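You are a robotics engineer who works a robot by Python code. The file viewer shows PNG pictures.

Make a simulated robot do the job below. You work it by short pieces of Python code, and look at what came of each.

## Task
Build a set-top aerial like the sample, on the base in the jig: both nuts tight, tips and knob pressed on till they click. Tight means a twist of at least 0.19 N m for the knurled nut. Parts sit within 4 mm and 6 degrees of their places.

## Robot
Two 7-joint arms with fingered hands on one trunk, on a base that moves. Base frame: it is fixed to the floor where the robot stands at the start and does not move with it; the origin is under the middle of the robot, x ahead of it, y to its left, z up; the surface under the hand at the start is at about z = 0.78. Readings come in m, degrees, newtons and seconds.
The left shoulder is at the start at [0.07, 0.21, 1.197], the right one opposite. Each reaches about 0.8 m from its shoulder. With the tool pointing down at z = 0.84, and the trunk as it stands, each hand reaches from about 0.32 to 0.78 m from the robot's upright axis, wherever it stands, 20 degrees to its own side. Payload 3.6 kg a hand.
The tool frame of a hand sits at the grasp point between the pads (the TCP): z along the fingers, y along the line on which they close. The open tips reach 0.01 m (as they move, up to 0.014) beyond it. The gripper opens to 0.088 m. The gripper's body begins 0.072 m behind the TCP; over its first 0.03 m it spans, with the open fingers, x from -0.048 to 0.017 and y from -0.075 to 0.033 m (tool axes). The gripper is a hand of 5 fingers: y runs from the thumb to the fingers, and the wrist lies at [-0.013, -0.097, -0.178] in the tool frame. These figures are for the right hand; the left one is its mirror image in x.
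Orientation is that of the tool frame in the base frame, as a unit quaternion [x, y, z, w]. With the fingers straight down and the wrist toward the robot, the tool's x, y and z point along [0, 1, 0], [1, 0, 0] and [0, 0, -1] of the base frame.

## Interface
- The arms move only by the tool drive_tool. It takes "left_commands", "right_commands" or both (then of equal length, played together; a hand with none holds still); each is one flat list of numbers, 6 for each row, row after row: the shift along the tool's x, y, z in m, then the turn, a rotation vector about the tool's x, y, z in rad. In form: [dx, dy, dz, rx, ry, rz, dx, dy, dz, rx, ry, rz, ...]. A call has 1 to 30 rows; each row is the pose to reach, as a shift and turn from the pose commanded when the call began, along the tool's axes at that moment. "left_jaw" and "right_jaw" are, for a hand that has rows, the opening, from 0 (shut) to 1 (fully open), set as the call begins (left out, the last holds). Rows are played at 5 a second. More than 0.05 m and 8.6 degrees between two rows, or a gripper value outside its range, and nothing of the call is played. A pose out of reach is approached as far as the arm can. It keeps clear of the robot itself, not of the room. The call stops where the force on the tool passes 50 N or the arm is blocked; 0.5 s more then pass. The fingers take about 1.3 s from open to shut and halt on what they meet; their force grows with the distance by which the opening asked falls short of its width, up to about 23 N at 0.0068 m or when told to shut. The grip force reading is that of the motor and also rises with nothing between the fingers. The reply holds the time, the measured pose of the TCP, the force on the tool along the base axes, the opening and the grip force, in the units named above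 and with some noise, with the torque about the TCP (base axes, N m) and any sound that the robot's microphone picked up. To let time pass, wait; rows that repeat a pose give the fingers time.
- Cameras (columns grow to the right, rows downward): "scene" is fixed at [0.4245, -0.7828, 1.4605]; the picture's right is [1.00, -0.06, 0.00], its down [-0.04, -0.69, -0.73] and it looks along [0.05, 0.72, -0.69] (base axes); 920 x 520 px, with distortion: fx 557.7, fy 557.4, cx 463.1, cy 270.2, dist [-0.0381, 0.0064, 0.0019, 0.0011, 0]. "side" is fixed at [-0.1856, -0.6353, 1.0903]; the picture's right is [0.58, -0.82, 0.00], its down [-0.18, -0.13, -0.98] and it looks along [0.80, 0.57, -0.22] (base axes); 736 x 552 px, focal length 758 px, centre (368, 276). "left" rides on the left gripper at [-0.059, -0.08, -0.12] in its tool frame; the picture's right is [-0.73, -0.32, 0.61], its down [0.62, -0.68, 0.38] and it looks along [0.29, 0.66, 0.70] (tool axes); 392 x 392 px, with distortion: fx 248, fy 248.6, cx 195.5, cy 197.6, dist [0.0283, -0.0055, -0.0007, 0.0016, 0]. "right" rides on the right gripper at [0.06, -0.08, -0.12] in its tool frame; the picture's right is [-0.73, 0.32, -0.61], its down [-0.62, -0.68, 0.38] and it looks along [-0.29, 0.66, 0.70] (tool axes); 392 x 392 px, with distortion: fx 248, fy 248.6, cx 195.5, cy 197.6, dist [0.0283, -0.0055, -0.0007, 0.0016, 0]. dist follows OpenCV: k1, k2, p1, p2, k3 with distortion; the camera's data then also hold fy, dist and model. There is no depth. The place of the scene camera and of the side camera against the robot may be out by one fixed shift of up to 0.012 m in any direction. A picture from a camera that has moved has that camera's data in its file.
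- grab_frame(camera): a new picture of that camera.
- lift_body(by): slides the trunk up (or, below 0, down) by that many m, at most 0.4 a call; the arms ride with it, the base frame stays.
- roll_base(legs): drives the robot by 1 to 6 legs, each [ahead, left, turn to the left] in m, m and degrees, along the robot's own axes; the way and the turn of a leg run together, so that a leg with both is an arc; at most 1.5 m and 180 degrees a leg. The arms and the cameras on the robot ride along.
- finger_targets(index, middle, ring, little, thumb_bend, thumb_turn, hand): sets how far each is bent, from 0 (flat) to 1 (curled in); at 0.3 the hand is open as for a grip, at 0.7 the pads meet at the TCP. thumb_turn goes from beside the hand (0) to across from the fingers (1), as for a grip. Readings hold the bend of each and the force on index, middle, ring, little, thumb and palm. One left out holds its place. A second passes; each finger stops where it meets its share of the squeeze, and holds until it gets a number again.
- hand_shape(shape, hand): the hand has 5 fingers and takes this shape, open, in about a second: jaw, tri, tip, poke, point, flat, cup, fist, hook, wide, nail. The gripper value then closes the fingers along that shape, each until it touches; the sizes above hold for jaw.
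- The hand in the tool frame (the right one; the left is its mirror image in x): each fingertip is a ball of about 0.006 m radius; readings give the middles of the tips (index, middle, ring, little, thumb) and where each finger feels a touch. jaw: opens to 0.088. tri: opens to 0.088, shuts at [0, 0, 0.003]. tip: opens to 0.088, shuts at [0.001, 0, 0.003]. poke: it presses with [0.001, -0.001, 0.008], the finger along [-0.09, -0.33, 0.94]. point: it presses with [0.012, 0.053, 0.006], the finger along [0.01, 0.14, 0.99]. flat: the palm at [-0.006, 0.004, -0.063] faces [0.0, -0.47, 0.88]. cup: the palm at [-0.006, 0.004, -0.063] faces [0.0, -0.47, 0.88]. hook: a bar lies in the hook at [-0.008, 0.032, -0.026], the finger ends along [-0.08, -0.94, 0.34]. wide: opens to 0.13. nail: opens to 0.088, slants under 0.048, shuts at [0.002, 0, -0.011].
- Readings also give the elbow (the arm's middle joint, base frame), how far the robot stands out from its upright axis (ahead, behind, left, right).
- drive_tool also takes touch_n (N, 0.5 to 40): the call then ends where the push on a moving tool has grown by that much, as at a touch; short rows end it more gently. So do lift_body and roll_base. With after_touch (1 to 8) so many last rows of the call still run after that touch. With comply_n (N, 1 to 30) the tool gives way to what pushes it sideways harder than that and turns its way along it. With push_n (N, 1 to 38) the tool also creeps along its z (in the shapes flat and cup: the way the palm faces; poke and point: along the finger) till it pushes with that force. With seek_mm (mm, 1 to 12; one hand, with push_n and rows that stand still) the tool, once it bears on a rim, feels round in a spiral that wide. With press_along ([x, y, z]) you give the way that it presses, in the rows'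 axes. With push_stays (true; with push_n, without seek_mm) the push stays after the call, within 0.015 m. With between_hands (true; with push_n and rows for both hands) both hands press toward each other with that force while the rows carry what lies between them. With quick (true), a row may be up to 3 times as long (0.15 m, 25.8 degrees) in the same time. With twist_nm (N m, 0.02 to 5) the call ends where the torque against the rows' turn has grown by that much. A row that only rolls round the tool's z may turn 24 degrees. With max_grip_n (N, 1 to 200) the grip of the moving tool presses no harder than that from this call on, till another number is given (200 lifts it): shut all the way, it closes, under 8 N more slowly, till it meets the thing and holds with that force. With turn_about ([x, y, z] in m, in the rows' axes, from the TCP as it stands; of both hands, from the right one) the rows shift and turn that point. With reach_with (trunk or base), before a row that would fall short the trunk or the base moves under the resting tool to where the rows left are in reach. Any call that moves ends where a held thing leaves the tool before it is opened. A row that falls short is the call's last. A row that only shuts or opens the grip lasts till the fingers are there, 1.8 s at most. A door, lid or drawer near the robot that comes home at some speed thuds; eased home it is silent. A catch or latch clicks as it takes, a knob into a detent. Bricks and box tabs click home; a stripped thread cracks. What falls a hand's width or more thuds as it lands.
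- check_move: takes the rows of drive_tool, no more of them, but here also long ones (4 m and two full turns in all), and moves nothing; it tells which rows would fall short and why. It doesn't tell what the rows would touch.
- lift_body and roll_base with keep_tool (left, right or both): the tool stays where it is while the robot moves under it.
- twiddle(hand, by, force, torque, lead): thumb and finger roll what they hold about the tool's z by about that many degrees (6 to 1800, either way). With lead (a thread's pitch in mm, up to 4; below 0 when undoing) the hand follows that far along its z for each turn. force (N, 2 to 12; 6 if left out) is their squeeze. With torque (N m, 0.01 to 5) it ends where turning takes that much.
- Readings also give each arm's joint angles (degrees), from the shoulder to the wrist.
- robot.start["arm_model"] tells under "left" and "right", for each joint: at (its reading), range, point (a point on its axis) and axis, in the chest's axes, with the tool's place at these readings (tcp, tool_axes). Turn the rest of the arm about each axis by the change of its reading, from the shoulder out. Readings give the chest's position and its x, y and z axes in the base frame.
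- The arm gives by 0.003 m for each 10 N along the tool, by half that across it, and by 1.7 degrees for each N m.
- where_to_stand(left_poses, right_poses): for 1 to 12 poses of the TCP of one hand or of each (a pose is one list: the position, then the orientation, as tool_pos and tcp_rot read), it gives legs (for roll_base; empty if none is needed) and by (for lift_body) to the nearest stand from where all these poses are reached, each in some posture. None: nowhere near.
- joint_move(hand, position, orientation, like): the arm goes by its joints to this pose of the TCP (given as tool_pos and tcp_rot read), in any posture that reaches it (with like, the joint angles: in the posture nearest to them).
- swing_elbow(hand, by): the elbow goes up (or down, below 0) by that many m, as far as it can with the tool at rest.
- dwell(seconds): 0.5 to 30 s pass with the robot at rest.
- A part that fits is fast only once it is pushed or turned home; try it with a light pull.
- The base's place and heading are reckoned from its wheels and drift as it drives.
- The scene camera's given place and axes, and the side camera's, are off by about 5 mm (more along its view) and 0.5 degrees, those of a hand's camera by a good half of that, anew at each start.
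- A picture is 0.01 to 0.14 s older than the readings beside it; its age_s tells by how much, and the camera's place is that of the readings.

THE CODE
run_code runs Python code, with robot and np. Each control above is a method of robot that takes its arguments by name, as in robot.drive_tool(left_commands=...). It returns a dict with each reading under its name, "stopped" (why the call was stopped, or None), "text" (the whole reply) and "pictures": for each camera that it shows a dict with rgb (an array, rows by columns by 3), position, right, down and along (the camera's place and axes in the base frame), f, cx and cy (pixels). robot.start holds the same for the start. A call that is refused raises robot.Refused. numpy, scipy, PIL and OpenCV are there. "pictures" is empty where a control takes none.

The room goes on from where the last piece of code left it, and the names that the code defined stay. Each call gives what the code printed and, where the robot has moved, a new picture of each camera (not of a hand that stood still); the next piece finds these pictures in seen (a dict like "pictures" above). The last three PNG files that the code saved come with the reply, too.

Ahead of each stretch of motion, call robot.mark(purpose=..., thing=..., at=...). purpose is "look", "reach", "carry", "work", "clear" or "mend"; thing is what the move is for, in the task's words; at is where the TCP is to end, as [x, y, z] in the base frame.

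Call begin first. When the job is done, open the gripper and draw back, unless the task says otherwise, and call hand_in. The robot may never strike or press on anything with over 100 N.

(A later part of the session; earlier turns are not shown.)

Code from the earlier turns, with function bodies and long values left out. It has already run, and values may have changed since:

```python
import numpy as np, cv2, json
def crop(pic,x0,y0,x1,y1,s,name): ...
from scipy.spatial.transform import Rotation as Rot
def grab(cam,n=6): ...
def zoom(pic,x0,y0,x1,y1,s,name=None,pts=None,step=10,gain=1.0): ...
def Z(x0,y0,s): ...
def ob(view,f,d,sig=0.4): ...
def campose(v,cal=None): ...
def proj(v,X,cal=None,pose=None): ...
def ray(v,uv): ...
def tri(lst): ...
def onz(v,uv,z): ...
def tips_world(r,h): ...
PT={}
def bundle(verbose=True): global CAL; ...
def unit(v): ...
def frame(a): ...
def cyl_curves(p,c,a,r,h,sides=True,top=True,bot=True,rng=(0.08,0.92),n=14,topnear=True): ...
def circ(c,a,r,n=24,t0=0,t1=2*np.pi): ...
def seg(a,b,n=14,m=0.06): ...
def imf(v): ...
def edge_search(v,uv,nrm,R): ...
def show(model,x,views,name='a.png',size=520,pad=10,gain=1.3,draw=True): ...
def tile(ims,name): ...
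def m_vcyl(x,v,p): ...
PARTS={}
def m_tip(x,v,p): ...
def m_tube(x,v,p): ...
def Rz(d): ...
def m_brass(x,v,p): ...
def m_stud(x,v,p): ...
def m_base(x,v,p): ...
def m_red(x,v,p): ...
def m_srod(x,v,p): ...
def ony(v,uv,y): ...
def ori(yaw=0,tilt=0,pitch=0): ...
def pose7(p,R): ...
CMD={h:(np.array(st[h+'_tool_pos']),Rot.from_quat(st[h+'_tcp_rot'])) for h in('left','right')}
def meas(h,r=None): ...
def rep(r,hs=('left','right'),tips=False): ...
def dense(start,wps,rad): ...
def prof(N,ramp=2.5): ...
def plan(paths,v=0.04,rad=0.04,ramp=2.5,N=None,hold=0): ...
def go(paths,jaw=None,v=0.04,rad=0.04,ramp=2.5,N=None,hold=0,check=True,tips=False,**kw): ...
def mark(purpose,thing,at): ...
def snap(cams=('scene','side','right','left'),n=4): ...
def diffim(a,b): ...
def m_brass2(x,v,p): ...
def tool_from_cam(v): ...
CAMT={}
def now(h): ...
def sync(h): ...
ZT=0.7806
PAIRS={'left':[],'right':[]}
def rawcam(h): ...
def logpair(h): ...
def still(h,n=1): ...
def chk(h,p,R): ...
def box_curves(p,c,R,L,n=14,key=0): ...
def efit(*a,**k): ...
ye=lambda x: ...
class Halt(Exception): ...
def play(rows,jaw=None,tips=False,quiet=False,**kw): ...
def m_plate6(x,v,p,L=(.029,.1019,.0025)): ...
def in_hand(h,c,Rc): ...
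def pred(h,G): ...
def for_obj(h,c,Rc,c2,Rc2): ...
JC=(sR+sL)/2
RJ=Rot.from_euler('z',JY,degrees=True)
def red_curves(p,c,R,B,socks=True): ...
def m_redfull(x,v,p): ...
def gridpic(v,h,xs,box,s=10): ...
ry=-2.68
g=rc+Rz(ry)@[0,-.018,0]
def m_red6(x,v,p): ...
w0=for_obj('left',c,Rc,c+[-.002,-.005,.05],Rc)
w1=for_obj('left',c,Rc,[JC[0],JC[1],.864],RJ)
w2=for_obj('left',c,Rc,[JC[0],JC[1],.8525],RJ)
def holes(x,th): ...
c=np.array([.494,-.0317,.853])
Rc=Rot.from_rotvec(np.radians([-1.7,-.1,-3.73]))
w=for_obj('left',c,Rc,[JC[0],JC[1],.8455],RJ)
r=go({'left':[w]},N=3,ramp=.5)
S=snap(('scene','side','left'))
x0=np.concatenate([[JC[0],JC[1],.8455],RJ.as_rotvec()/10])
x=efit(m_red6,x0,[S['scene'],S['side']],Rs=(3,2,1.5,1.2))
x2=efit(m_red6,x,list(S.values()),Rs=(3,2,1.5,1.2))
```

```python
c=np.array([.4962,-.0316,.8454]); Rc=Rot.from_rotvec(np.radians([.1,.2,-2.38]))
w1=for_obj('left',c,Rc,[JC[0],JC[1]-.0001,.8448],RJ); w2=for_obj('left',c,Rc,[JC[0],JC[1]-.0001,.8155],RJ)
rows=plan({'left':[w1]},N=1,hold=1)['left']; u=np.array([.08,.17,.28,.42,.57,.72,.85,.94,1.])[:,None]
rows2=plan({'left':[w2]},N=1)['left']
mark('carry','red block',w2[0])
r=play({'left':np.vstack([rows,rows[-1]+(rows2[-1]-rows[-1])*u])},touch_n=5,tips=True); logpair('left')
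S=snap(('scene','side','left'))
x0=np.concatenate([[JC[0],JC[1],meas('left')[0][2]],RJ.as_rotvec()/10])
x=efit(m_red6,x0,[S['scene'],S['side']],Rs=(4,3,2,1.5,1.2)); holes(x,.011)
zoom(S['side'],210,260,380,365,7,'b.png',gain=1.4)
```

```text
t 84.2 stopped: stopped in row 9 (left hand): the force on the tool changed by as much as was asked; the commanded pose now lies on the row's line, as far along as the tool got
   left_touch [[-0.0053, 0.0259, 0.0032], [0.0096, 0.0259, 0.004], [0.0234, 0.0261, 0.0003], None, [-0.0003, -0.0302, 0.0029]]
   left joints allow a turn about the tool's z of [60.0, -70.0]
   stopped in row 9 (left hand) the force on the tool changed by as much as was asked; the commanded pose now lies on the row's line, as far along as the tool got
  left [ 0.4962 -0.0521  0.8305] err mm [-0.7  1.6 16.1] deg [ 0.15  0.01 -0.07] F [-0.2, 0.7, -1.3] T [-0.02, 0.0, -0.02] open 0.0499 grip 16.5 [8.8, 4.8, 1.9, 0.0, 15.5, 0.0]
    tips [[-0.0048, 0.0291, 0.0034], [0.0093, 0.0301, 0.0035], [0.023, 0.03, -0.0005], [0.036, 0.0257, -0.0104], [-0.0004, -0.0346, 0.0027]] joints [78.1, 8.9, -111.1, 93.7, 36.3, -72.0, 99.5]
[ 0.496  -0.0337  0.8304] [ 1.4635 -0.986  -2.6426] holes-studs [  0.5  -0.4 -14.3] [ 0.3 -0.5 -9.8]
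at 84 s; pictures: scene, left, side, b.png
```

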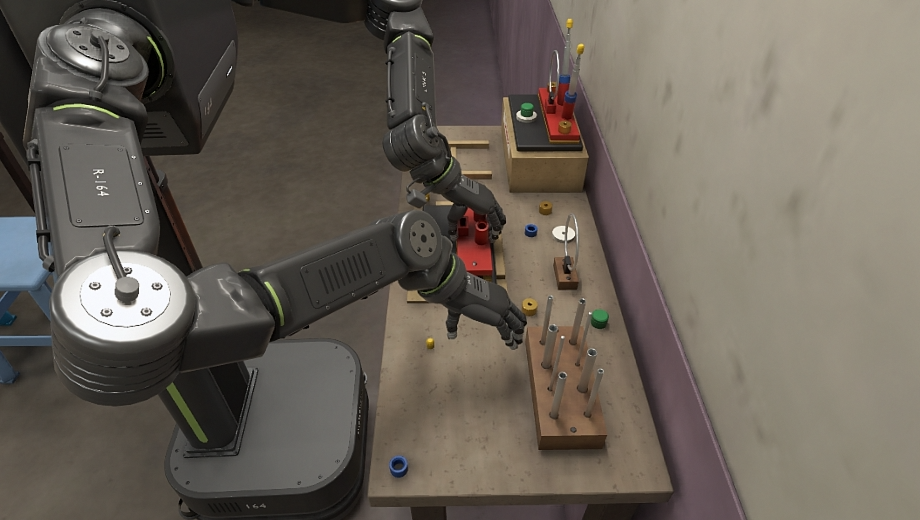

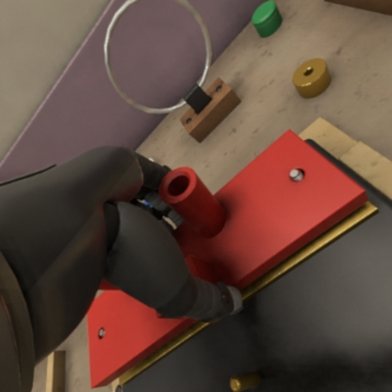

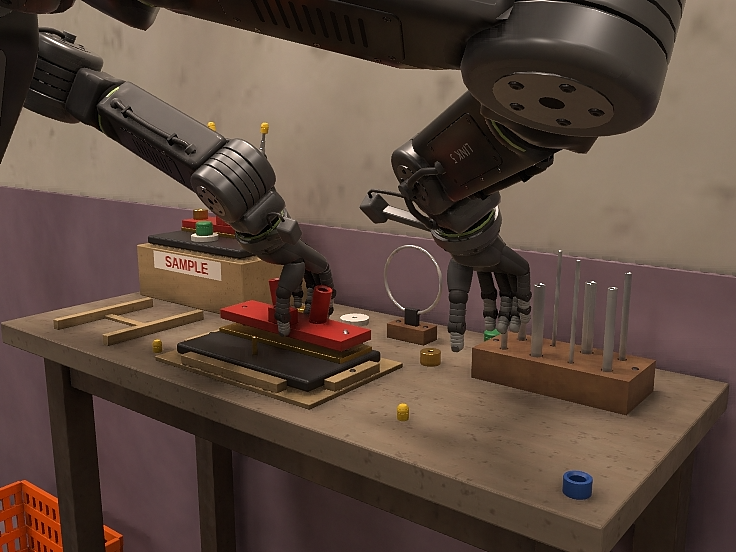

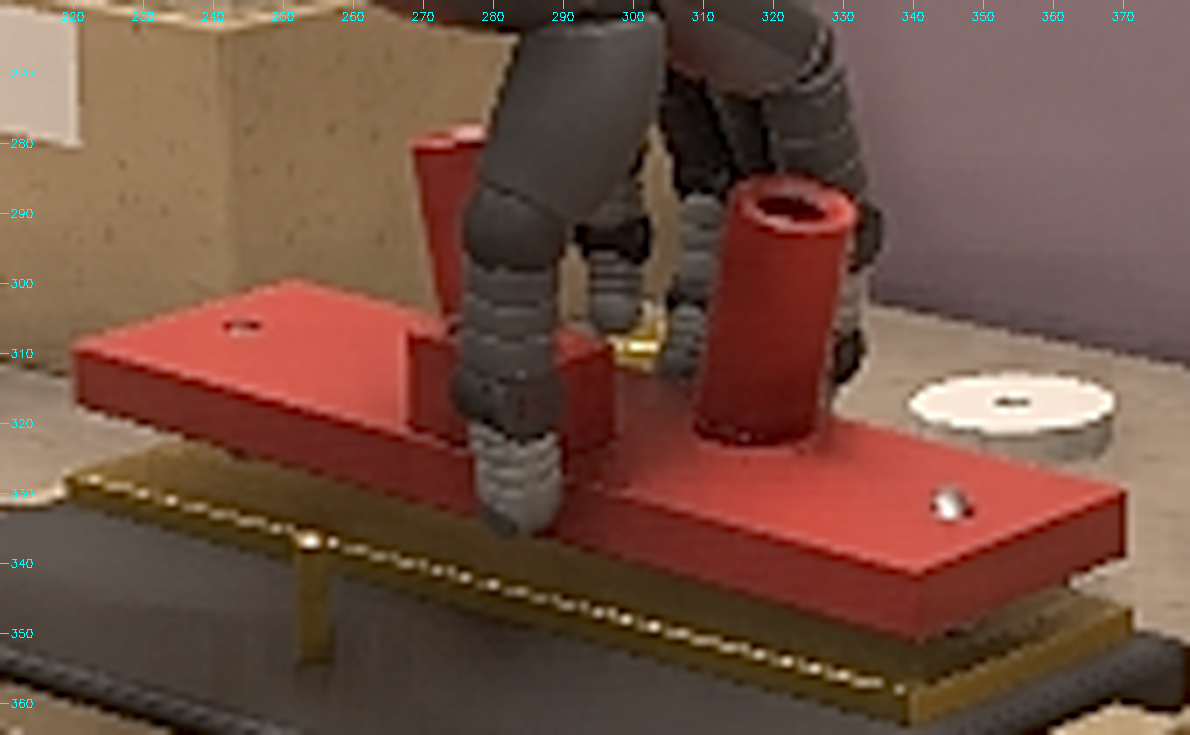

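```python
c,Rc=x[:3],Rot.from_rotvec(x[3:]*10)
w1=for_obj('left',c,Rc,[JC[0],JC[1]-.0003,.8275],RJ); w2=for_obj('left',c,Rc,[JC[0],JC[1]-.0003,.8152],RJ)
r=go({'left':[w1,w2]},N=6,ramp=1,rad=.001,touch_n=10,tips=True); logpair('left')
S=snap(('scene','side','left'))
x0=np.concatenate([[JC[0],JC[1],meas('left')[0][2]],RJ.as_rotvec()/10])
x=efit(m_red6,x0,[S['scene'],S['side']],Rs=(4,3,2,1.5,1.2)); holes(x,.011)
zoom(S['side'],210,260,380,365,7,'b.png',gain=1.4)
```

```text
t 86.4 stopped: stopped in row 6 (left hand): the force on the tool changed by as much as was asked; the commanded pose now lies on the row's line, as far along as the tool got
   left_touch [[-0.0062, 0.0266, 0.0041], [0.0092, 0.0255, 0.0038], [0.0226, 0.0258, 0.0011], None, [0.0014, -0.0297, 0.0025]]
   left joints allow a turn about the tool's z of [60.0, -70.0]
   stopped in row 6 (left hand) the force on the tool changed by as much as was asked; the commanded pose now lies on the row's line, as far along as the tool got
  left [ 0.4969 -0.0525  0.8198] err mm [ 0.9 -0.9  4.1] deg [-0.   -0.49  0.16] F [0.0, 1.1, 1.5] T [-0.03, -0.05, -0.02] open 0.0498 grip 15.8 [8.0, 5.0, 2.3, 0.1, 15.8, 0.0]
    tips [[-0.006, 0.0282, 0.0037], [0.0093, 0.0301, 0.0035], [0.023, 0.03, -0.0005], [0.036, 0.0257, -0.0104], [-0.0004, -0.0346, 0.0027]] joints [76.4, 9.5, -110.7, 92.6, 35.3, -70.0, 99.6]
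[ 0.496  -0.0341  0.8198] [-0.0482 -0.5572 -3.389 ] holes-studs [ -0.7  -1.1 -22.7] [  1.3  -1.2 -22.7]
at 86 s; pictures: scene, left, side, b.png
```

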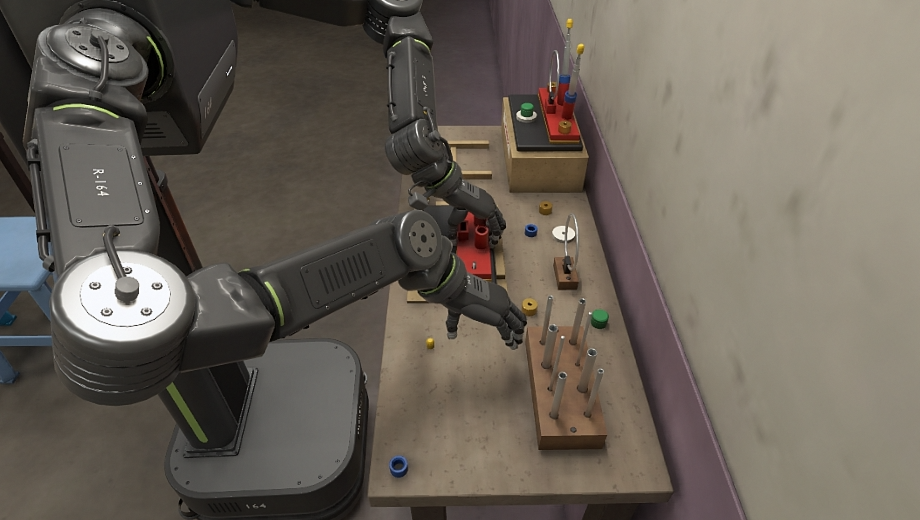

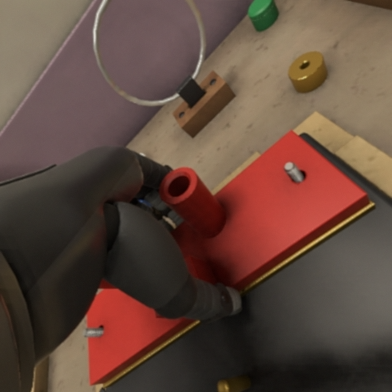

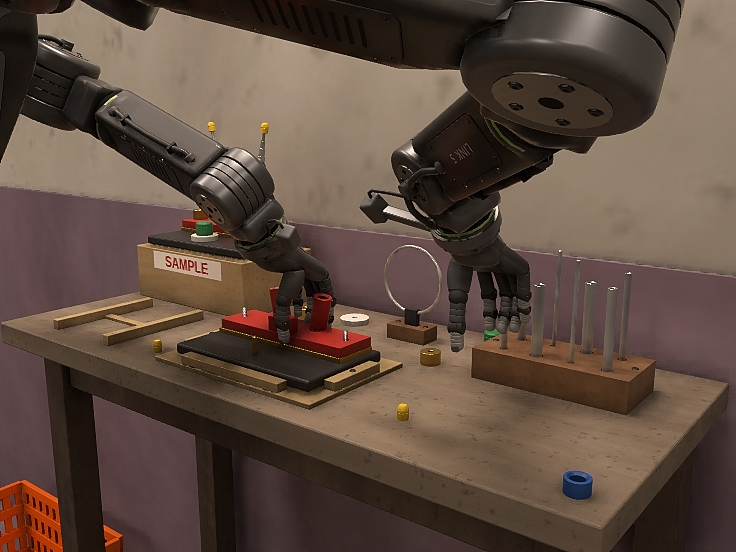

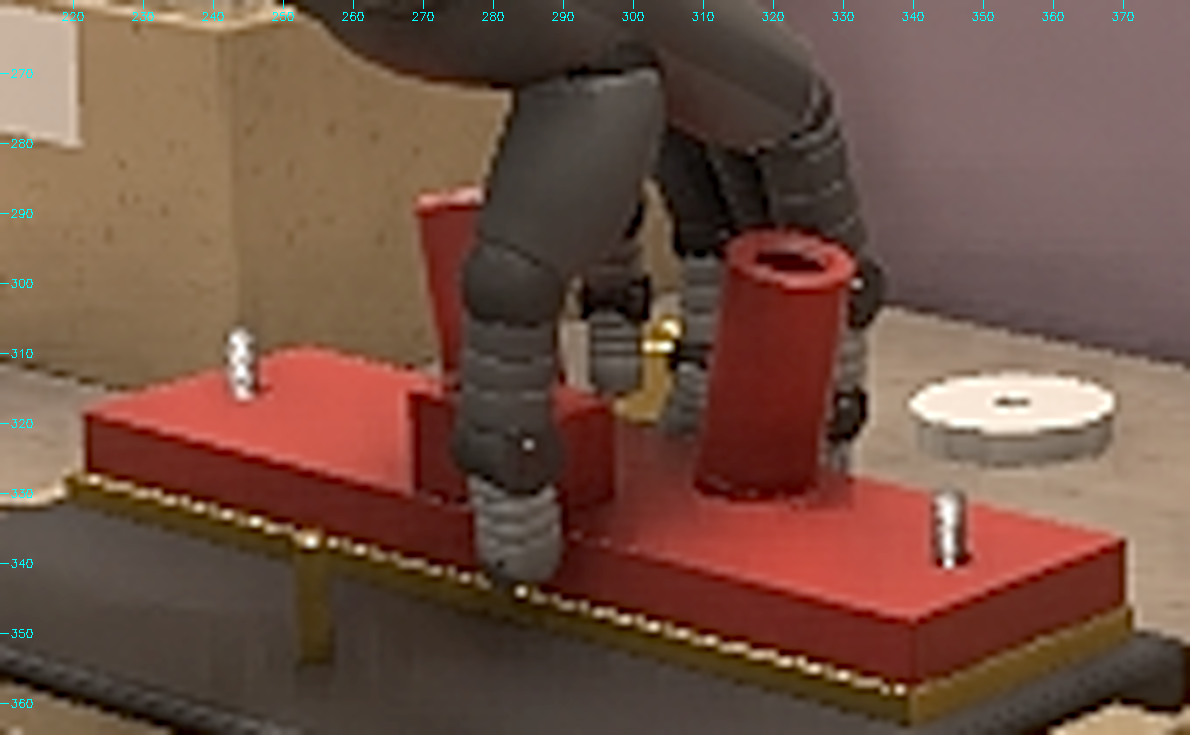

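```python
mark('clear','red block',[.4969,-.0525,.89])
r=play({'left':np.array([[0,0,-.0005,0,0,0]]*2)},jaw={'left':.070})
nL=PARTS['nutL'][:2]; nR=PARTS['nutR'][:2]
mark('reach','nut',[nR[0],nR[1],.83])
rep(robot.hand_shape(shape='tip',hand='right'),['right']); CMD['right']=meas('right')
p,R=CMD['left']
r=go({'left':[(p+[0,0,.075],R,.02),([.60,.045,.895],ori(0),.04),([nL[0]-.012,nL[1]-.003,.84],ori(0))],
      'right':[([.505,-.21,.86],ori(0)),([nR[0],nR[1],.845],ori(0),.02),([nR[0],nR[1],.822],ori(0))]},jaw={'right':.040},v=.035,tips=True); logpair('left'); logpair('right')
mark('reach','nut',[nL[0],nL[1],.82])
rep(robot.hand_shape(shape='tip',hand='left'),['left'],True); CMD['left']=meas('left')
S=snap(('scene','side','left','right'))
x=efit(m_red6,np.concatenate([[JC[0],JC[1],.819],RJ.as_rotvec()/10]),[S['scene'],S['side']],Rs=(3,2,1.5,1.2)); holes(x,.012)
for k,h in(('nutL','left'),('nutR','right')):
    for vs in([S['scene'],S['side']],[S[h]]):
        print(k,efit(m_vcyl,PARTS[k],vs,prior=[.01,.01,.0001,.0001]),PARTS[k])
```

```text
t 87.9 stopped: None
   left joints allow a turn about the tool's z of [60.0, -70.0]
  left [ 0.496  -0.0517  0.8189] err mm [-0.9  0.8 -1.4] deg [0.   0.16 0.  ] F [-0.2, 0.2, -1.1] T [0.0, -0.02, -0.02] open 0.0721 grip 0.0 [0.0, 0.0, 0.0, 0.0, 0.1, 0.0]
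t 88.8 stopped: None
  right [ 0.4895 -0.289   0.8599] err mm [-0.5  1.  -0.1] deg [ 0.08  0.08 -0.16] F [-0.8, -0.4, 0.0] T [0.02, 0.03, -0.01] open 0.0856 grip 0.3 [0.0, 0.1, 0.0, 0.1, 0.0, 0.0]
t 91.5 stopped: None
   left joints allow a turn about the tool's z of [30.0, -70.0]
   right joints allow a turn about the tool's z of [100.0, -30.0]
  left [0.6348 0.0713 0.8376] err mm [-0.6  0.9 -2.4] deg [ 0.08  0.57 -0.32] F [0.0, -0.7, -0.5] T [-0.01, 0.04, -0.01] open 0.0718 grip 0.1 [0.0, 0.0, 0.0, 0.0, 0.0, 0.0]
    tips [[-0.0048, 0.0412, 0.0033], [0.0095, 0.041, 0.0048], [0.0229, 0.0413, 0.001], [0.0365, 0.0415, -0.0127], [-0.0001, -0.0422, 0.0025]] joints [80.8, 19.4, -109.6, 72.9, 48.5, -50.3, 76.8]
  right [ 0.5762 -0.1841  0.8223] err mm [-0.4 -1.3  0.3] deg [ 0.08  0.08 -0.16] F [-0.7, -0.1, 0.5] T [-0.03, 0.0, -0.01] open 0.04 grip 0.0 [0.1, 0.0, 0.1, 0.0, 0.1, 0.0]
    tips [[0.0, 0.026, 0.0026], [-0.0083, -0.0025, -0.0399], [-0.0214, -0.0054, -0.0459], [-0.0303, -0.0073, -0.0517], [-0.0002, -0.0273, 0.0016]] joints [58.8, 43.4, -82.1, 94.2, -147.7, 58.2, -114.8]
t 92.4 stopped: None
  left [0.6348 0.0712 0.8375] err mm [-0.6  0.8 -2.5] deg [ 0.08  0.41 -0.32] F [-0.8, -0.5, 0.2] T [0.05, -0.03, 0.01] open 0.0806 grip 0.0 [0.0, 0.0, 0.1, 0.0, 0.0, 0.1]
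    tips [[-0.0002, 0.0477, 0.0021], [0.0071, -0.0032, -0.036], [0.0212, -0.0061, -0.0444], [0.0312, -0.0081, -0.0479], [-0.0003, -0.0501, 0.0019]] joints [80.8, 19.4, -109.7, 72.9, 48.3, -50.3, 77.0]
[ 0.4952 -0.0341  0.82  ] [-0.0122 -0.0975 -3.1054] holes-studs [ -1.2  -1.2 -23.4] [  0.   -1.2 -23.4]
nutL [0.647  0.0731 0.0124 0.0151] [0.6474 0.0734 0.0124 0.0147]
nutL [0.6471 0.0726 0.0124 0.0147] [0.6474 0.0734 0.0124 0.0147]
nutR [ 0.5766 -0.1829  0.0125  0.0148] [ 0.5766 -0.1828  0.0126  0.0146]
nutR [ 0.578  -0.1832  0.0126  0.0145] [ 0.5766 -0.1828  0.0126  0.0146]
at 93 s; pictures: scene, right, left, side
```

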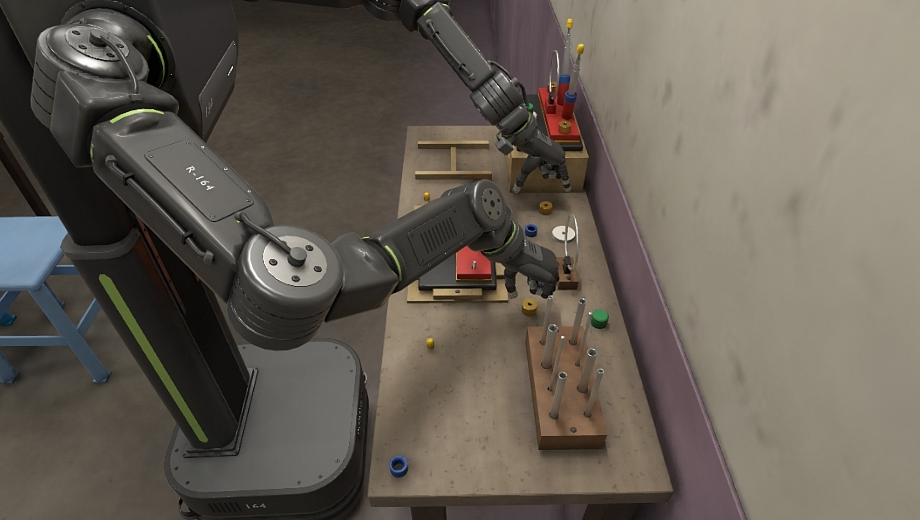

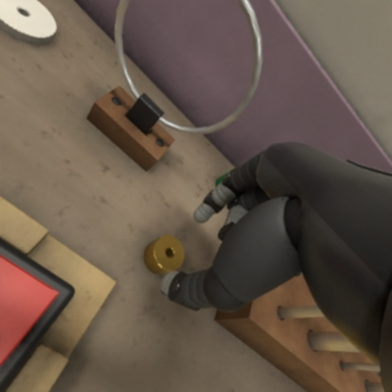

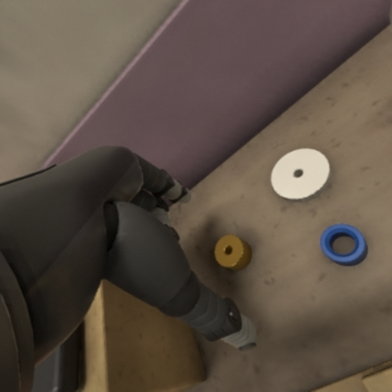

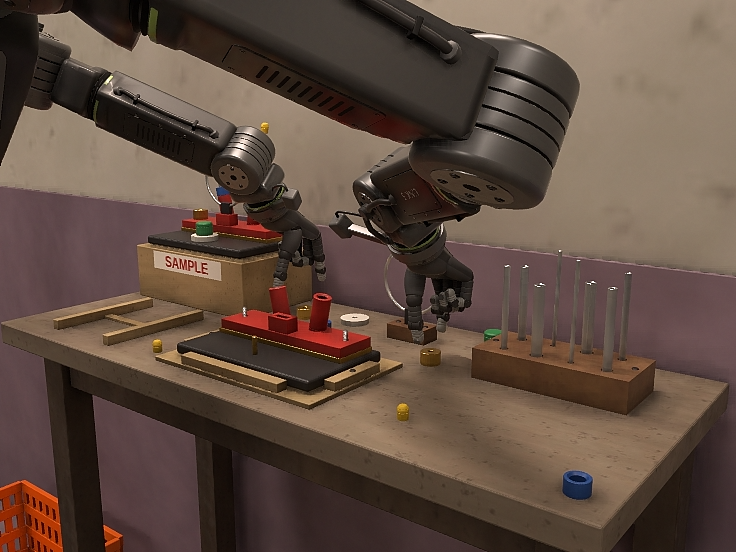

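```python
t=np.array([a for a,b in PAIRS['left']]); print(len(t),t.mean(0),t.std(0))
A=np.mean([b for a,b in PAIRS['left']],0); U_,_,Vt=np.linalg.svd(A); CAMT['left']=((t.mean(0)+CAMT['left'][0])/2,U_@Vt)
def best(h):
    p,R=meas(h); p2,R2=now(h); return (p+p2)/2,R2*Rot.from_rotvec((R2.inv()*R).as_rotvec()/2)
for h in('left','right'): print(meas(h)[0],now(h)[0]); CMD[h]=best(h)
mark('reach','nuts',[nR[0],nR[1],.793])
r=go({'left':[([nL[0],nL[1],.82],ori(0),.012),([nL[0],nL[1],.793],ori(0))],'right':[([nR[0],nR[1],.793],ori(0))]},jaw={'left':.038,'right':.036},v=.010,tips=True); logpair('left'); logpair('right')
S=snap(('scene','side','left','right'))
def local(h,v,model,x0,prior):
    """fit with the hand camera only and give the place in the tool frame"""
    x=efit(model,x0,[v],prior=prior); p,R=now(h); return x,R.inv().apply(np.array([x[0],x[1],p[2]])-p)
for k,h in(('nutL','left'),('nutR','right')):
    print(k,now(h)[0],local(h,S[h],m_vcyl,PARTS[k],[.01,.01,.0001,.0001]))
```

```text
9 [-0.0595 -0.0805 -0.1197] [0.0011 0.0007 0.0008]
[0.6348 0.0712 0.8375] [0.6362 0.0697 0.8377]
[ 0.5762 -0.1838  0.8224] [ 0.5771 -0.1837  0.8234]
t 97.6 stopped: None
   left joints allow a turn about the tool's z of [20.0, -50.0]
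   right joints allow a turn about the tool's z of [100.0, -30.0]
  left [0.6477 0.073  0.7931] err mm [ 0.3 -0.4  0.1] deg [-0.41  0.08  0.16] F [-0.4, 0.1, 0.6] T [-0.02, 0.0, -0.01] open 0.0385 grip 0.1 [0.1, 0.0, 0.0, 0.0, 0.0, 0.0]
    tips [[0.0002, 0.025, 0.0026], [0.0069, -0.0033, -0.04], [0.0212, -0.0066, -0.0469], [0.0311, -0.0077, -0.052], [-0.0008, -0.0259, 0.0024]] joints [74.9, 15.7, -109.3, 62.7, 46.0, -44.7, 75.8]
  right [ 0.5765 -0.1815  0.7915] err mm [-0.1  1.3 -1.5] deg [-0.08  0.08  0.16] F [0.1, 0.1, -0.1] T [-0.02, -0.01, 0.02] open 0.0366 grip 0.0 [0.1, 0.0, 0.1, 0.1, 0.0, 0.0]
    tips [[0.0003, 0.0237, 0.003], [-0.0068, -0.0038, -0.0391], [-0.0214, -0.0054, -0.0459], [-0.0303, -0.0073, -0.0517], [-0.0001, -0.0251, 0.0018]] joints [56.3, 41.4, -83.1, 89.8, -150.2, 54.3, -114.2]
nutL [0.6479 0.0734 0.7927] (array([0.6473, 0.0738, 0.0125, 0.0146]), array([ 0.0003, -0.0006, -0.    ]))
nutR [ 0.5769 -0.183   0.7908] (array([ 0.5767, -0.1827,  0.0125,  0.0146]), array([ 0.0003, -0.0002,  0.    ]))
at 98 s; pictures: scene, right, left, side
```

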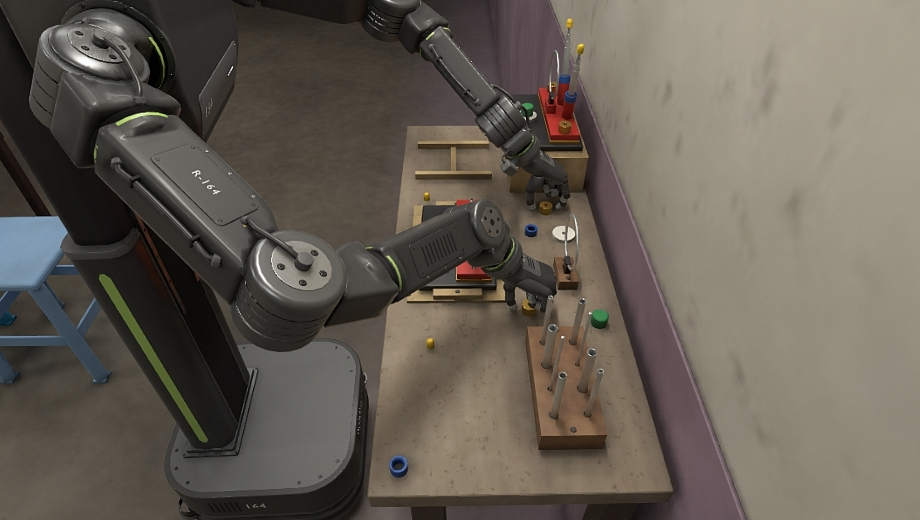

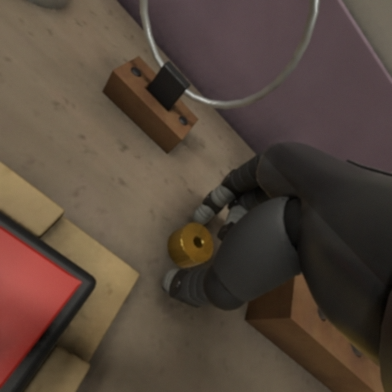

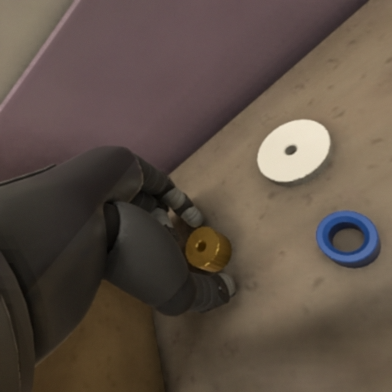

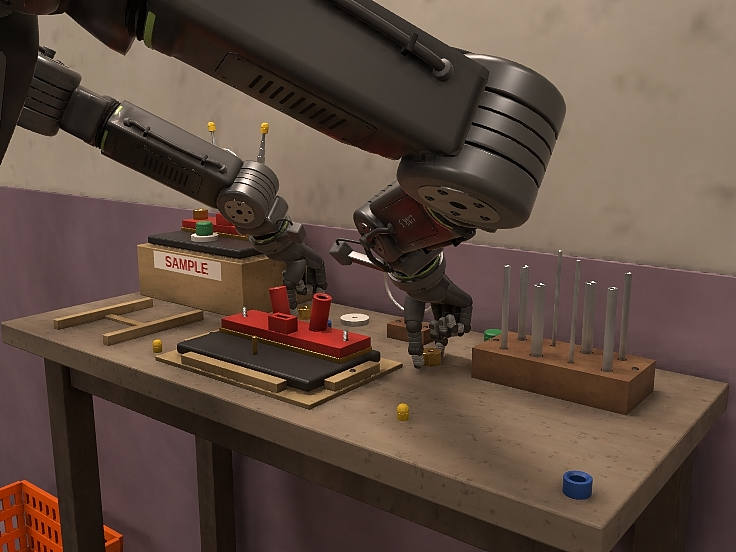

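```python
r=play({'left':np.zeros((4,6)),'right':np.array([[0,0,-.0012,0,0,0]]*4)},jaw={'left':0,'right':0},max_grip_n=9,tips=True)
def m_cyl5(r_,h_,**k):
    def m(x,v,p):
        a=unit([x[3]*10,x[4]*10,1]); return cyl_curves(p,np.array(x[:3]),a,r_,h_,n=6,**k)
    return m
m_nut=m_cyl5(.0125,.015)
S=snap(('scene','side','left','right'))
GRIP={}
for k,h in(('nutL','left'),('nutR','right')):
    x=efit(m_nut,[*PARTS[k][:2],ZT,0,0],[S['scene'],S['side'],S[h]],prior=[.01,.01,.001,.005,.005]); p,R=now(h); print(k,x,R.inv().apply(x[:3]-p)); GRIP[h]=R.inv().apply(x[:3]-p)
```

```text
t 99.0 stopped: None
   left_mean force [-0.07, 0.1, 0.19]
   left_touch [[-0.0007, 0.0106, 0.0037], None, None, None, [-0.0001, -0.0123, 0.002]]
   right_mean force [0.16, 0.26, 0.0]
   right_touch [[0.0008, 0.0118, 0.0039], None, None, None, [-0.0008, -0.0121, 0.0029]]
   left joints allow a turn about the tool's z of [20.0, -50.0]
   right joints allow a turn about the tool's z of [100.0, -30.0]
  left [0.6478 0.0731 0.7931] err mm [ 0.4 -0.3  0.1] deg [-0.41  0.08  0.16] F [-0.6, 0.7, -0.9] T [-0.01, -0.04, -0.01] open 0.0208 grip 9.1 [3.6, 0.0, 0.0, 0.0, 3.8, 0.0]
    tips [[0.0006, 0.0161, 0.0026], [0.0067, -0.0029, -0.0414], [0.0205, -0.0062, -0.0482], [0.0307, -0.0065, -0.0528], [-0.0007, -0.0172, 0.0015]] joints [74.9, 15.7, -109.3, 62.7, 46.0, -44.7, 75.8]
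  right [ 0.5781 -0.1825  0.7927] err mm [ 1.5  0.3 -1.5] deg [-0.08  0.08 -0.  ] F [-0.1, 0.1, 0.6] T [-0.02, 0.0, 0.01] open 0.0201 grip 9.1 [5.7, 0.0, 0.0, 0.1, 5.7, 0.0]
    tips [[-0.0004, 0.0149, 0.0033], [-0.0068, -0.0038, -0.0411], [-0.0214, -0.0057, -0.0476], [-0.0314, -0.007, -0.0532], [0.0002, -0.0162, 0.0022]] joints [56.5, 41.4, -83.0, 90.0, -150.0, 54.5, -114.3]
nutL [ 0.6475  0.074   0.78   -0.0013  0.    ] [ 0.0006 -0.0006  0.0128]
nutR [ 0.5767 -0.1825  0.7804 -0.0034 -0.0007] [-0.0005  0.0008  0.0137]
at 99 s; pictures: scene, right, left, side
```

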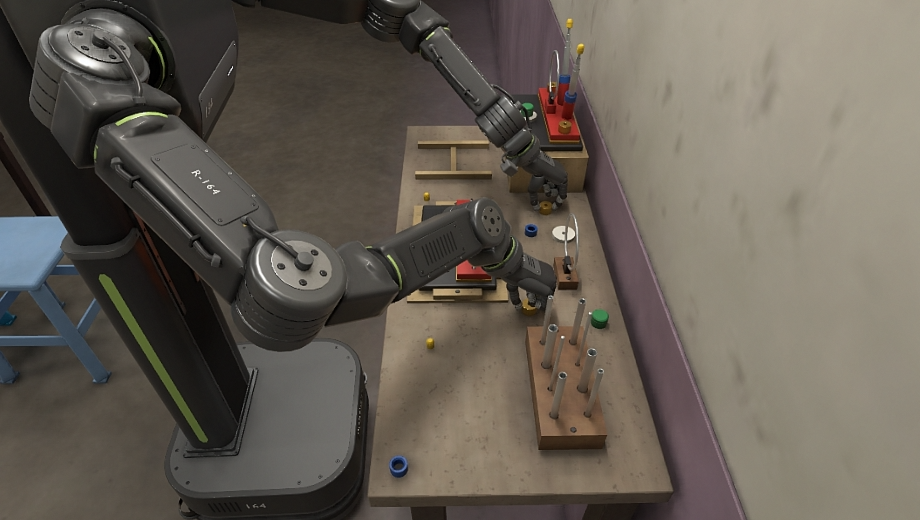

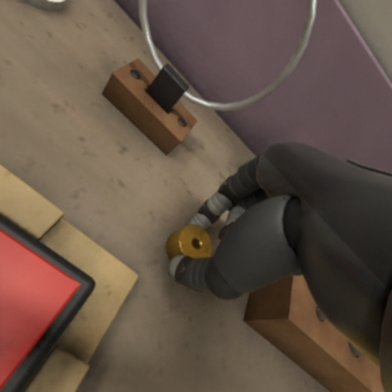

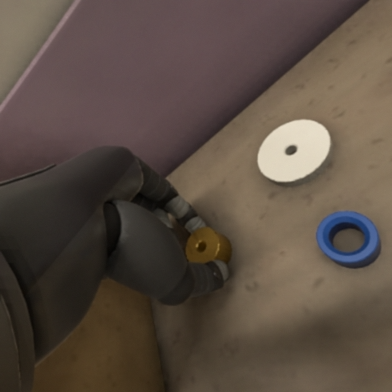

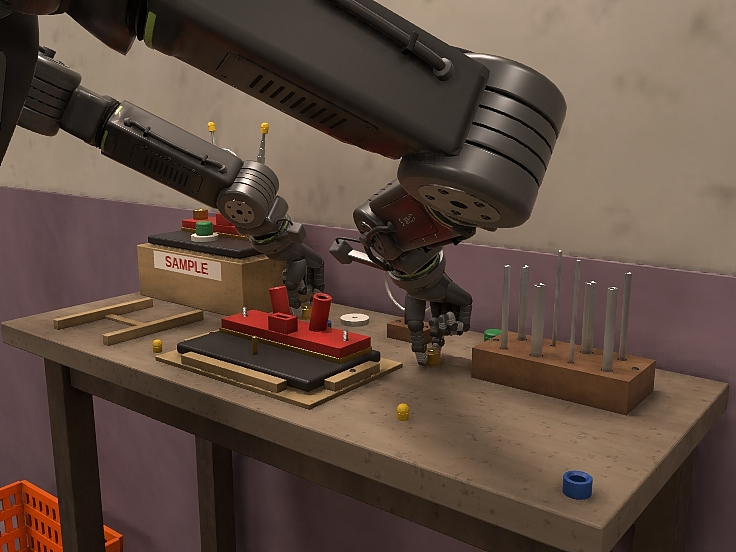

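```python
sR=np.array([.4917,-.1178,.8315]); sL=np.array([.4997,.0517,.8315])
p,R=CMD['right']; tg=p+(sR+[0,0,.005])-np.array([.5767,-.1826,.7805])
pl,Rl=CMD['left']
mark('carry','nut',tg)
r=go({'right':[(p+[-.003,.002,.05],R,.03),([tg[0],tg[1],tg[2]+.012],R,.012),(tg,R)],'left':[(pl+[0,0,.035],Rl),([.61,.073,.865],Rl)]},v=.025,ramp=3,tips=True); logpair('right'); logpair('left')
S=snap(('scene','side','right'))
x0=[sR[0],sR[1],.8365,0,0]
for vs in([S['scene'],S['side']],[S['right']],list(S.values())):
    x=efit(m_nut,x0,vs,prior=[.01,.01,.01,.01,.01]); print(((x[:3]-sR)*1000).round(1),np.degrees(x[3:]*10))
show(m_nut,x,list(S.values()),'a.png',size=620,pad=16)
```

```text
t 101.7 stopped: None
   left_touch [[0.0007, 0.012, 0.003], None, None, None, [0.0005, -0.0124, 0.0022]]
   right_touch [[0.0011, 0.0118, 0.0031], None, None, None, [0.0004, -0.0114, 0.002]]
   left joints allow a turn about the tool's z of [40.0, -80.0]
   right joints allow a turn about the tool's z of [90.0, -50.0]
  right [ 0.4898 -0.1172  0.8482] err mm [-1.8  0.8 -2. ] deg [-0.08  0.08  0.16] F [0.8, 0.4, -0.5] T [0.0, -0.02, 0.0] open 0.0204 grip 9.1 [7.8, 0.0, 0.0, 0.0, 7.9, 0.0]
    tips [[0.0014, 0.0145, 0.003], [-0.0065, -0.0017, -0.0499], [-0.0205, -0.0039, -0.0548], [-0.0314, -0.0037, -0.0585], [0.0002, -0.0162, 0.0022]] joints [64.6, 42.9, -93.2, 114.8, -153.5, 72.6, -96.0]
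  left [0.6083 0.0743 0.8647] err mm [-1.7  1.3 -0.3] deg [-0.41 -0.08  0.16] F [-0.2, 0.3, -1.2] T [-0.04, 0.0, 0.01] open 0.0203 grip 8.5 [8.1, 0.1, 0.0, 0.1, 8.0, 0.0]
    tips [[0.0006, 0.0161, 0.0026], [0.0072, -0.0021, -0.0503], [0.021, -0.005, -0.0556], [0.0296, -0.0056, -0.0587], [0.0005, -0.0152, 0.0022]] joints [83.2, 24.6, -108.4, 85.0, 45.3, -56.2, 82.0]
[-1.7  0.3  2.5] [5.7433 1.9994]
[-0.5  0.   3.5] [ 0.0522 -0.6673]
[-0.9  0.1  3.7] [ 0.277  -0.9093]
at 102 s; pictures: scene, right, left, side, a.png
```

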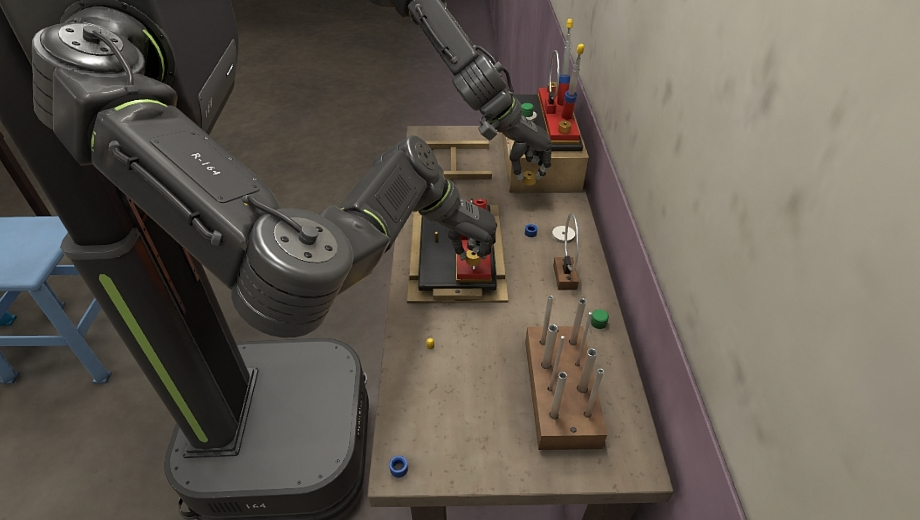

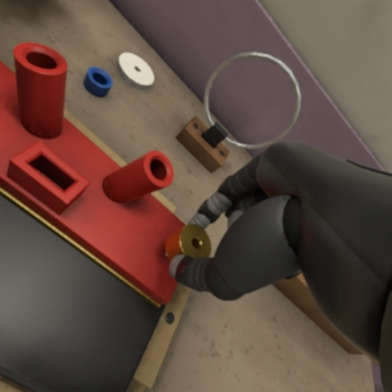

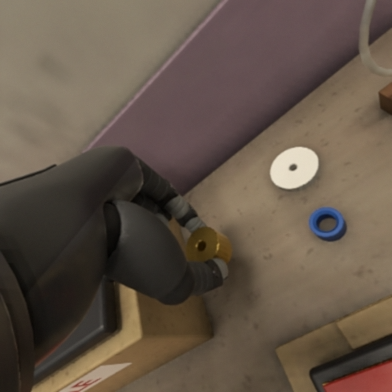

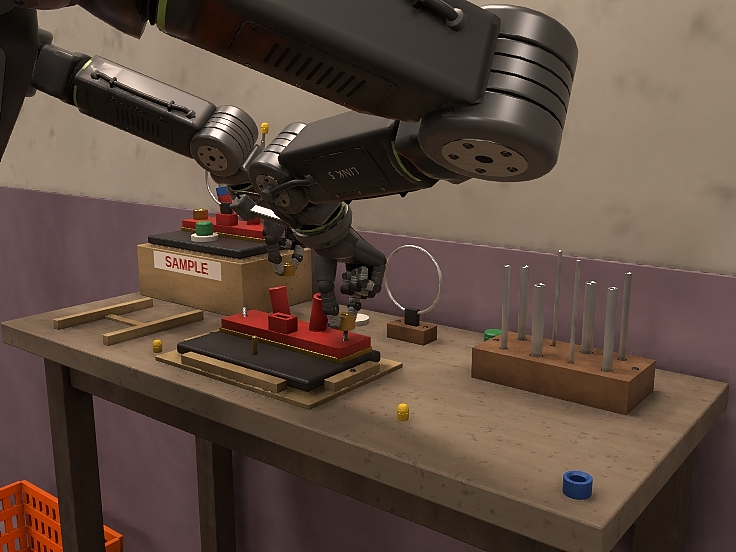

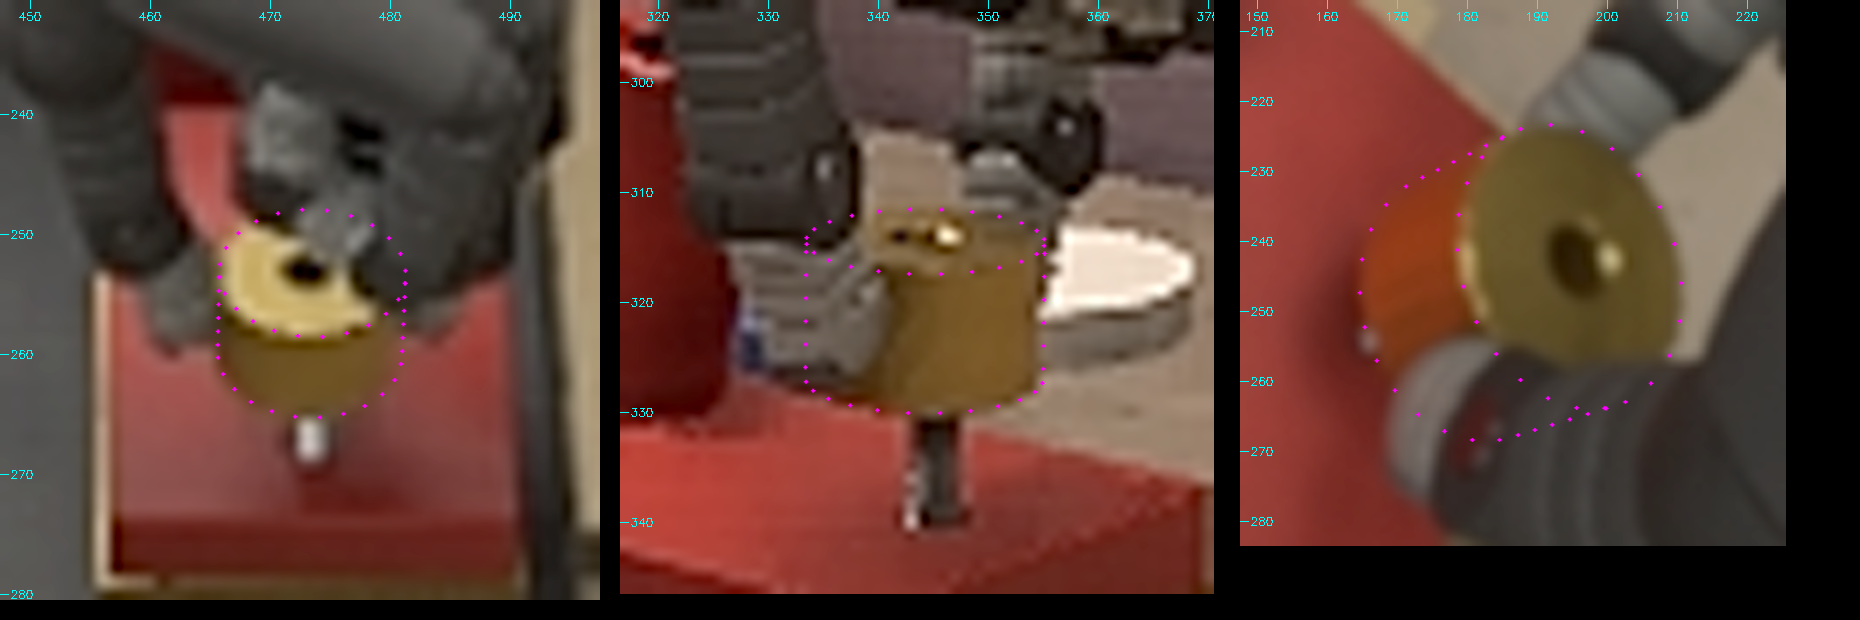

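```python
def rel(h,steps):
    """rows from world-frame shifts (and optional world rotation vectors in degrees)"""
    p,R=CMD[h]; out=[]
    for s in steps:
        s=np.array(list(s)+[0]*(6-len(s)),float); out.append(np.concatenate([R.inv().apply(s[:3]),R.inv().apply(np.radians(s[3:]))]))
    return {h:np.array(out)}
d=np.array([.0010,-.0001,0])
r=play(rel('right',[d+[0,0,-z] for z in(.0008,.002,.0035,.005,.0065,.008,.0095)]),touch_n=3,tips=True); logpair('right')
S=snap(('scene','side','right'))
x0=[sR[0],sR[1],.8305,0,0]
x=efit(m_nut,x0,list(S.values()),prior=[.01,.01,.01,.005,.005]); print(((x[:3]-sR)*1000).round(1),np.degrees(x[3:]*10))
show(m_nut,x,list(S.values()),'a.png',size=620,pad=16)
```

```text
t 103.5 stopped: None
   left_touch [[0.0008, 0.0115, 0.0033], None, None, None, [0.0004, -0.0118, 0.0018]]
   right_touch [[0.0006, 0.0118, 0.0036], None, None, None, [0.0007, -0.0104, 0.0025]]
   right joints allow a turn about the tool's z of [90.0, -50.0]
  right [ 0.4928 -0.1184  0.8391] err mm [ 0.2 -0.3 -1.6] deg [-0.08  0.08  0.16] F [0.6, -1.1, -1.0] T [-0.04, 0.01, -0.03] open 0.0204 grip 8.9 [8.5, 0.1, 0.1, 0.1, 8.3, 0.0]
    tips [[0.0014, 0.0145, 0.003], [-0.0065, -0.0017, -0.0499], [-0.0213, -0.0028, -0.0552], [-0.0314, -0.0037, -0.0585], [0.0009, -0.0162, 0.0021]] joints [63.9, 42.3, -93.5, 113.5, -154.4, 71.8, -95.8]
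[ 0.1  0.6 -4.7] [4.9907 2.0297]
at 104 s; pictures: scene, right, side, a.png
```

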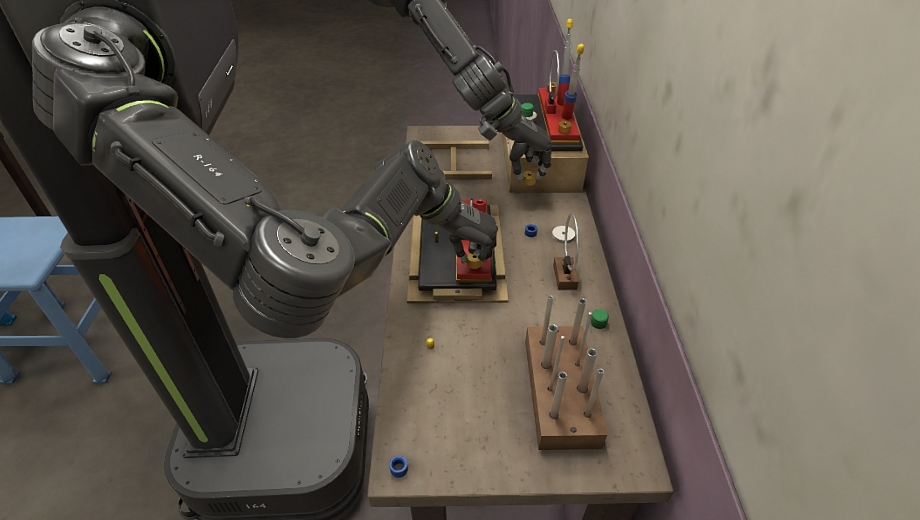

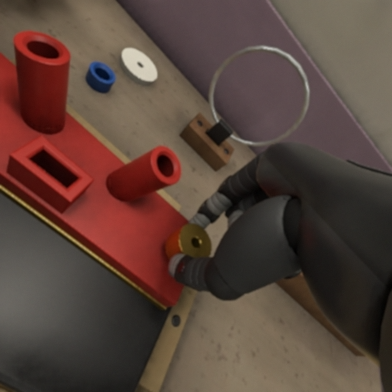

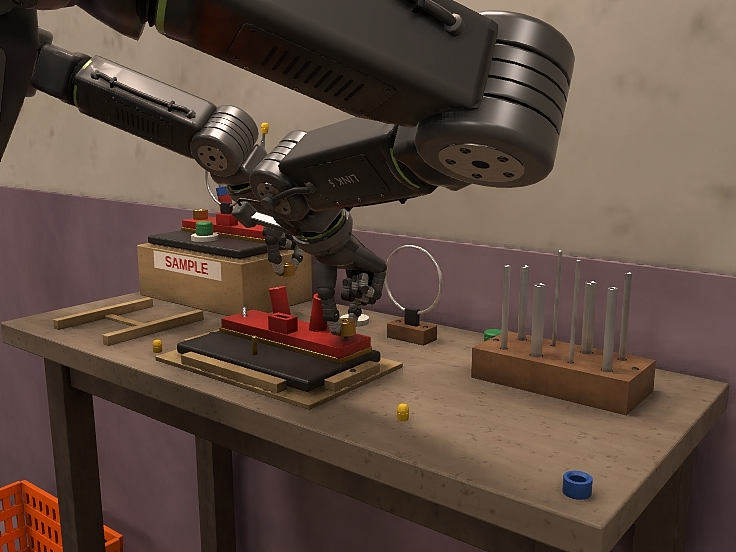

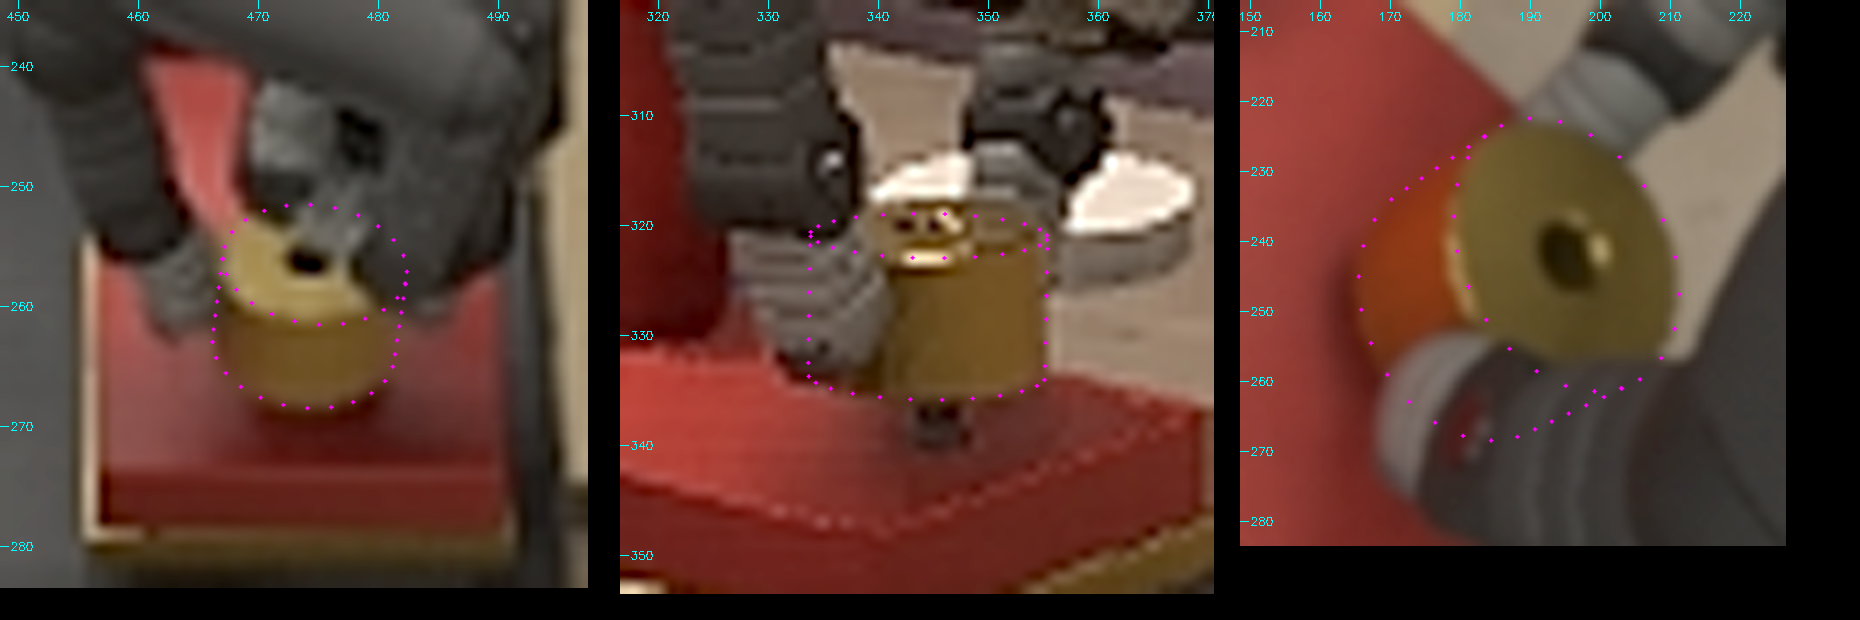

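```python
r=play(rel('right',[[0,0,-z] for z in(.001,.002,.003,.004,.005,.006,.007,.008)]),touch_n=3,tips=True); logpair('right')
S=snap(('scene','side','right'))
x0=[sR[0],sR[1],meas('right')[0][2]-.013,0,0]
x=efit(m_nut,x0,list(S.values()),prior=[.01,.01,.01,.002,.002]); print(((x[:3]-sR)*1000).round(1),np.degrees(x[3:]*10))
show(m_nut,x,list(S.values()),'a.png',size=620,pad=16)
```

```text
t 105.3 stopped: stopped in row 6 (right hand): the force on the tool changed by as much as was asked; the commanded pose now lies on the row's line, as far along as the tool got
   left_touch [[-0.0003, 0.0105, 0.0034], None, None, None, [0.0002, -0.0122, 0.0021]]
   right_touch [[0.0004, 0.0127, 0.0026], None, None, None, [0.0009, -0.0108, 0.0027]]
   right joints allow a turn about the tool's z of [80.0, -50.0]
   stopped in row 6 (right hand) the force on the tool changed by as much as was asked; the commanded pose now lies on the row's line, as far along as the tool got
  right [ 0.4919 -0.1172  0.8369] err mm [-0.7  0.9  4.2] deg [-0.08 -0.08  0.16] F [-0.2, -1.6, 1.5] T [0.0, -0.01, -0.01] open 0.0204 grip 9.2 [8.4, 0.1, 0.1, 0.0, 8.3, 0.0]
    tips [[0.0014, 0.0145, 0.003], [-0.0065, -0.0017, -0.0499], [-0.0213, -0.0028, -0.0552], [-0.0314, -0.0037, -0.0585], [-0.0006, -0.015, 0.0023]] joints [63.5, 42.2, -93.6, 113.1, -154.8, 71.5, -95.7]
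[ 0.4 -0.3 -7.1] [0.2858 0.1185]
at 105 s; pictures: scene, right, side, a.png
```

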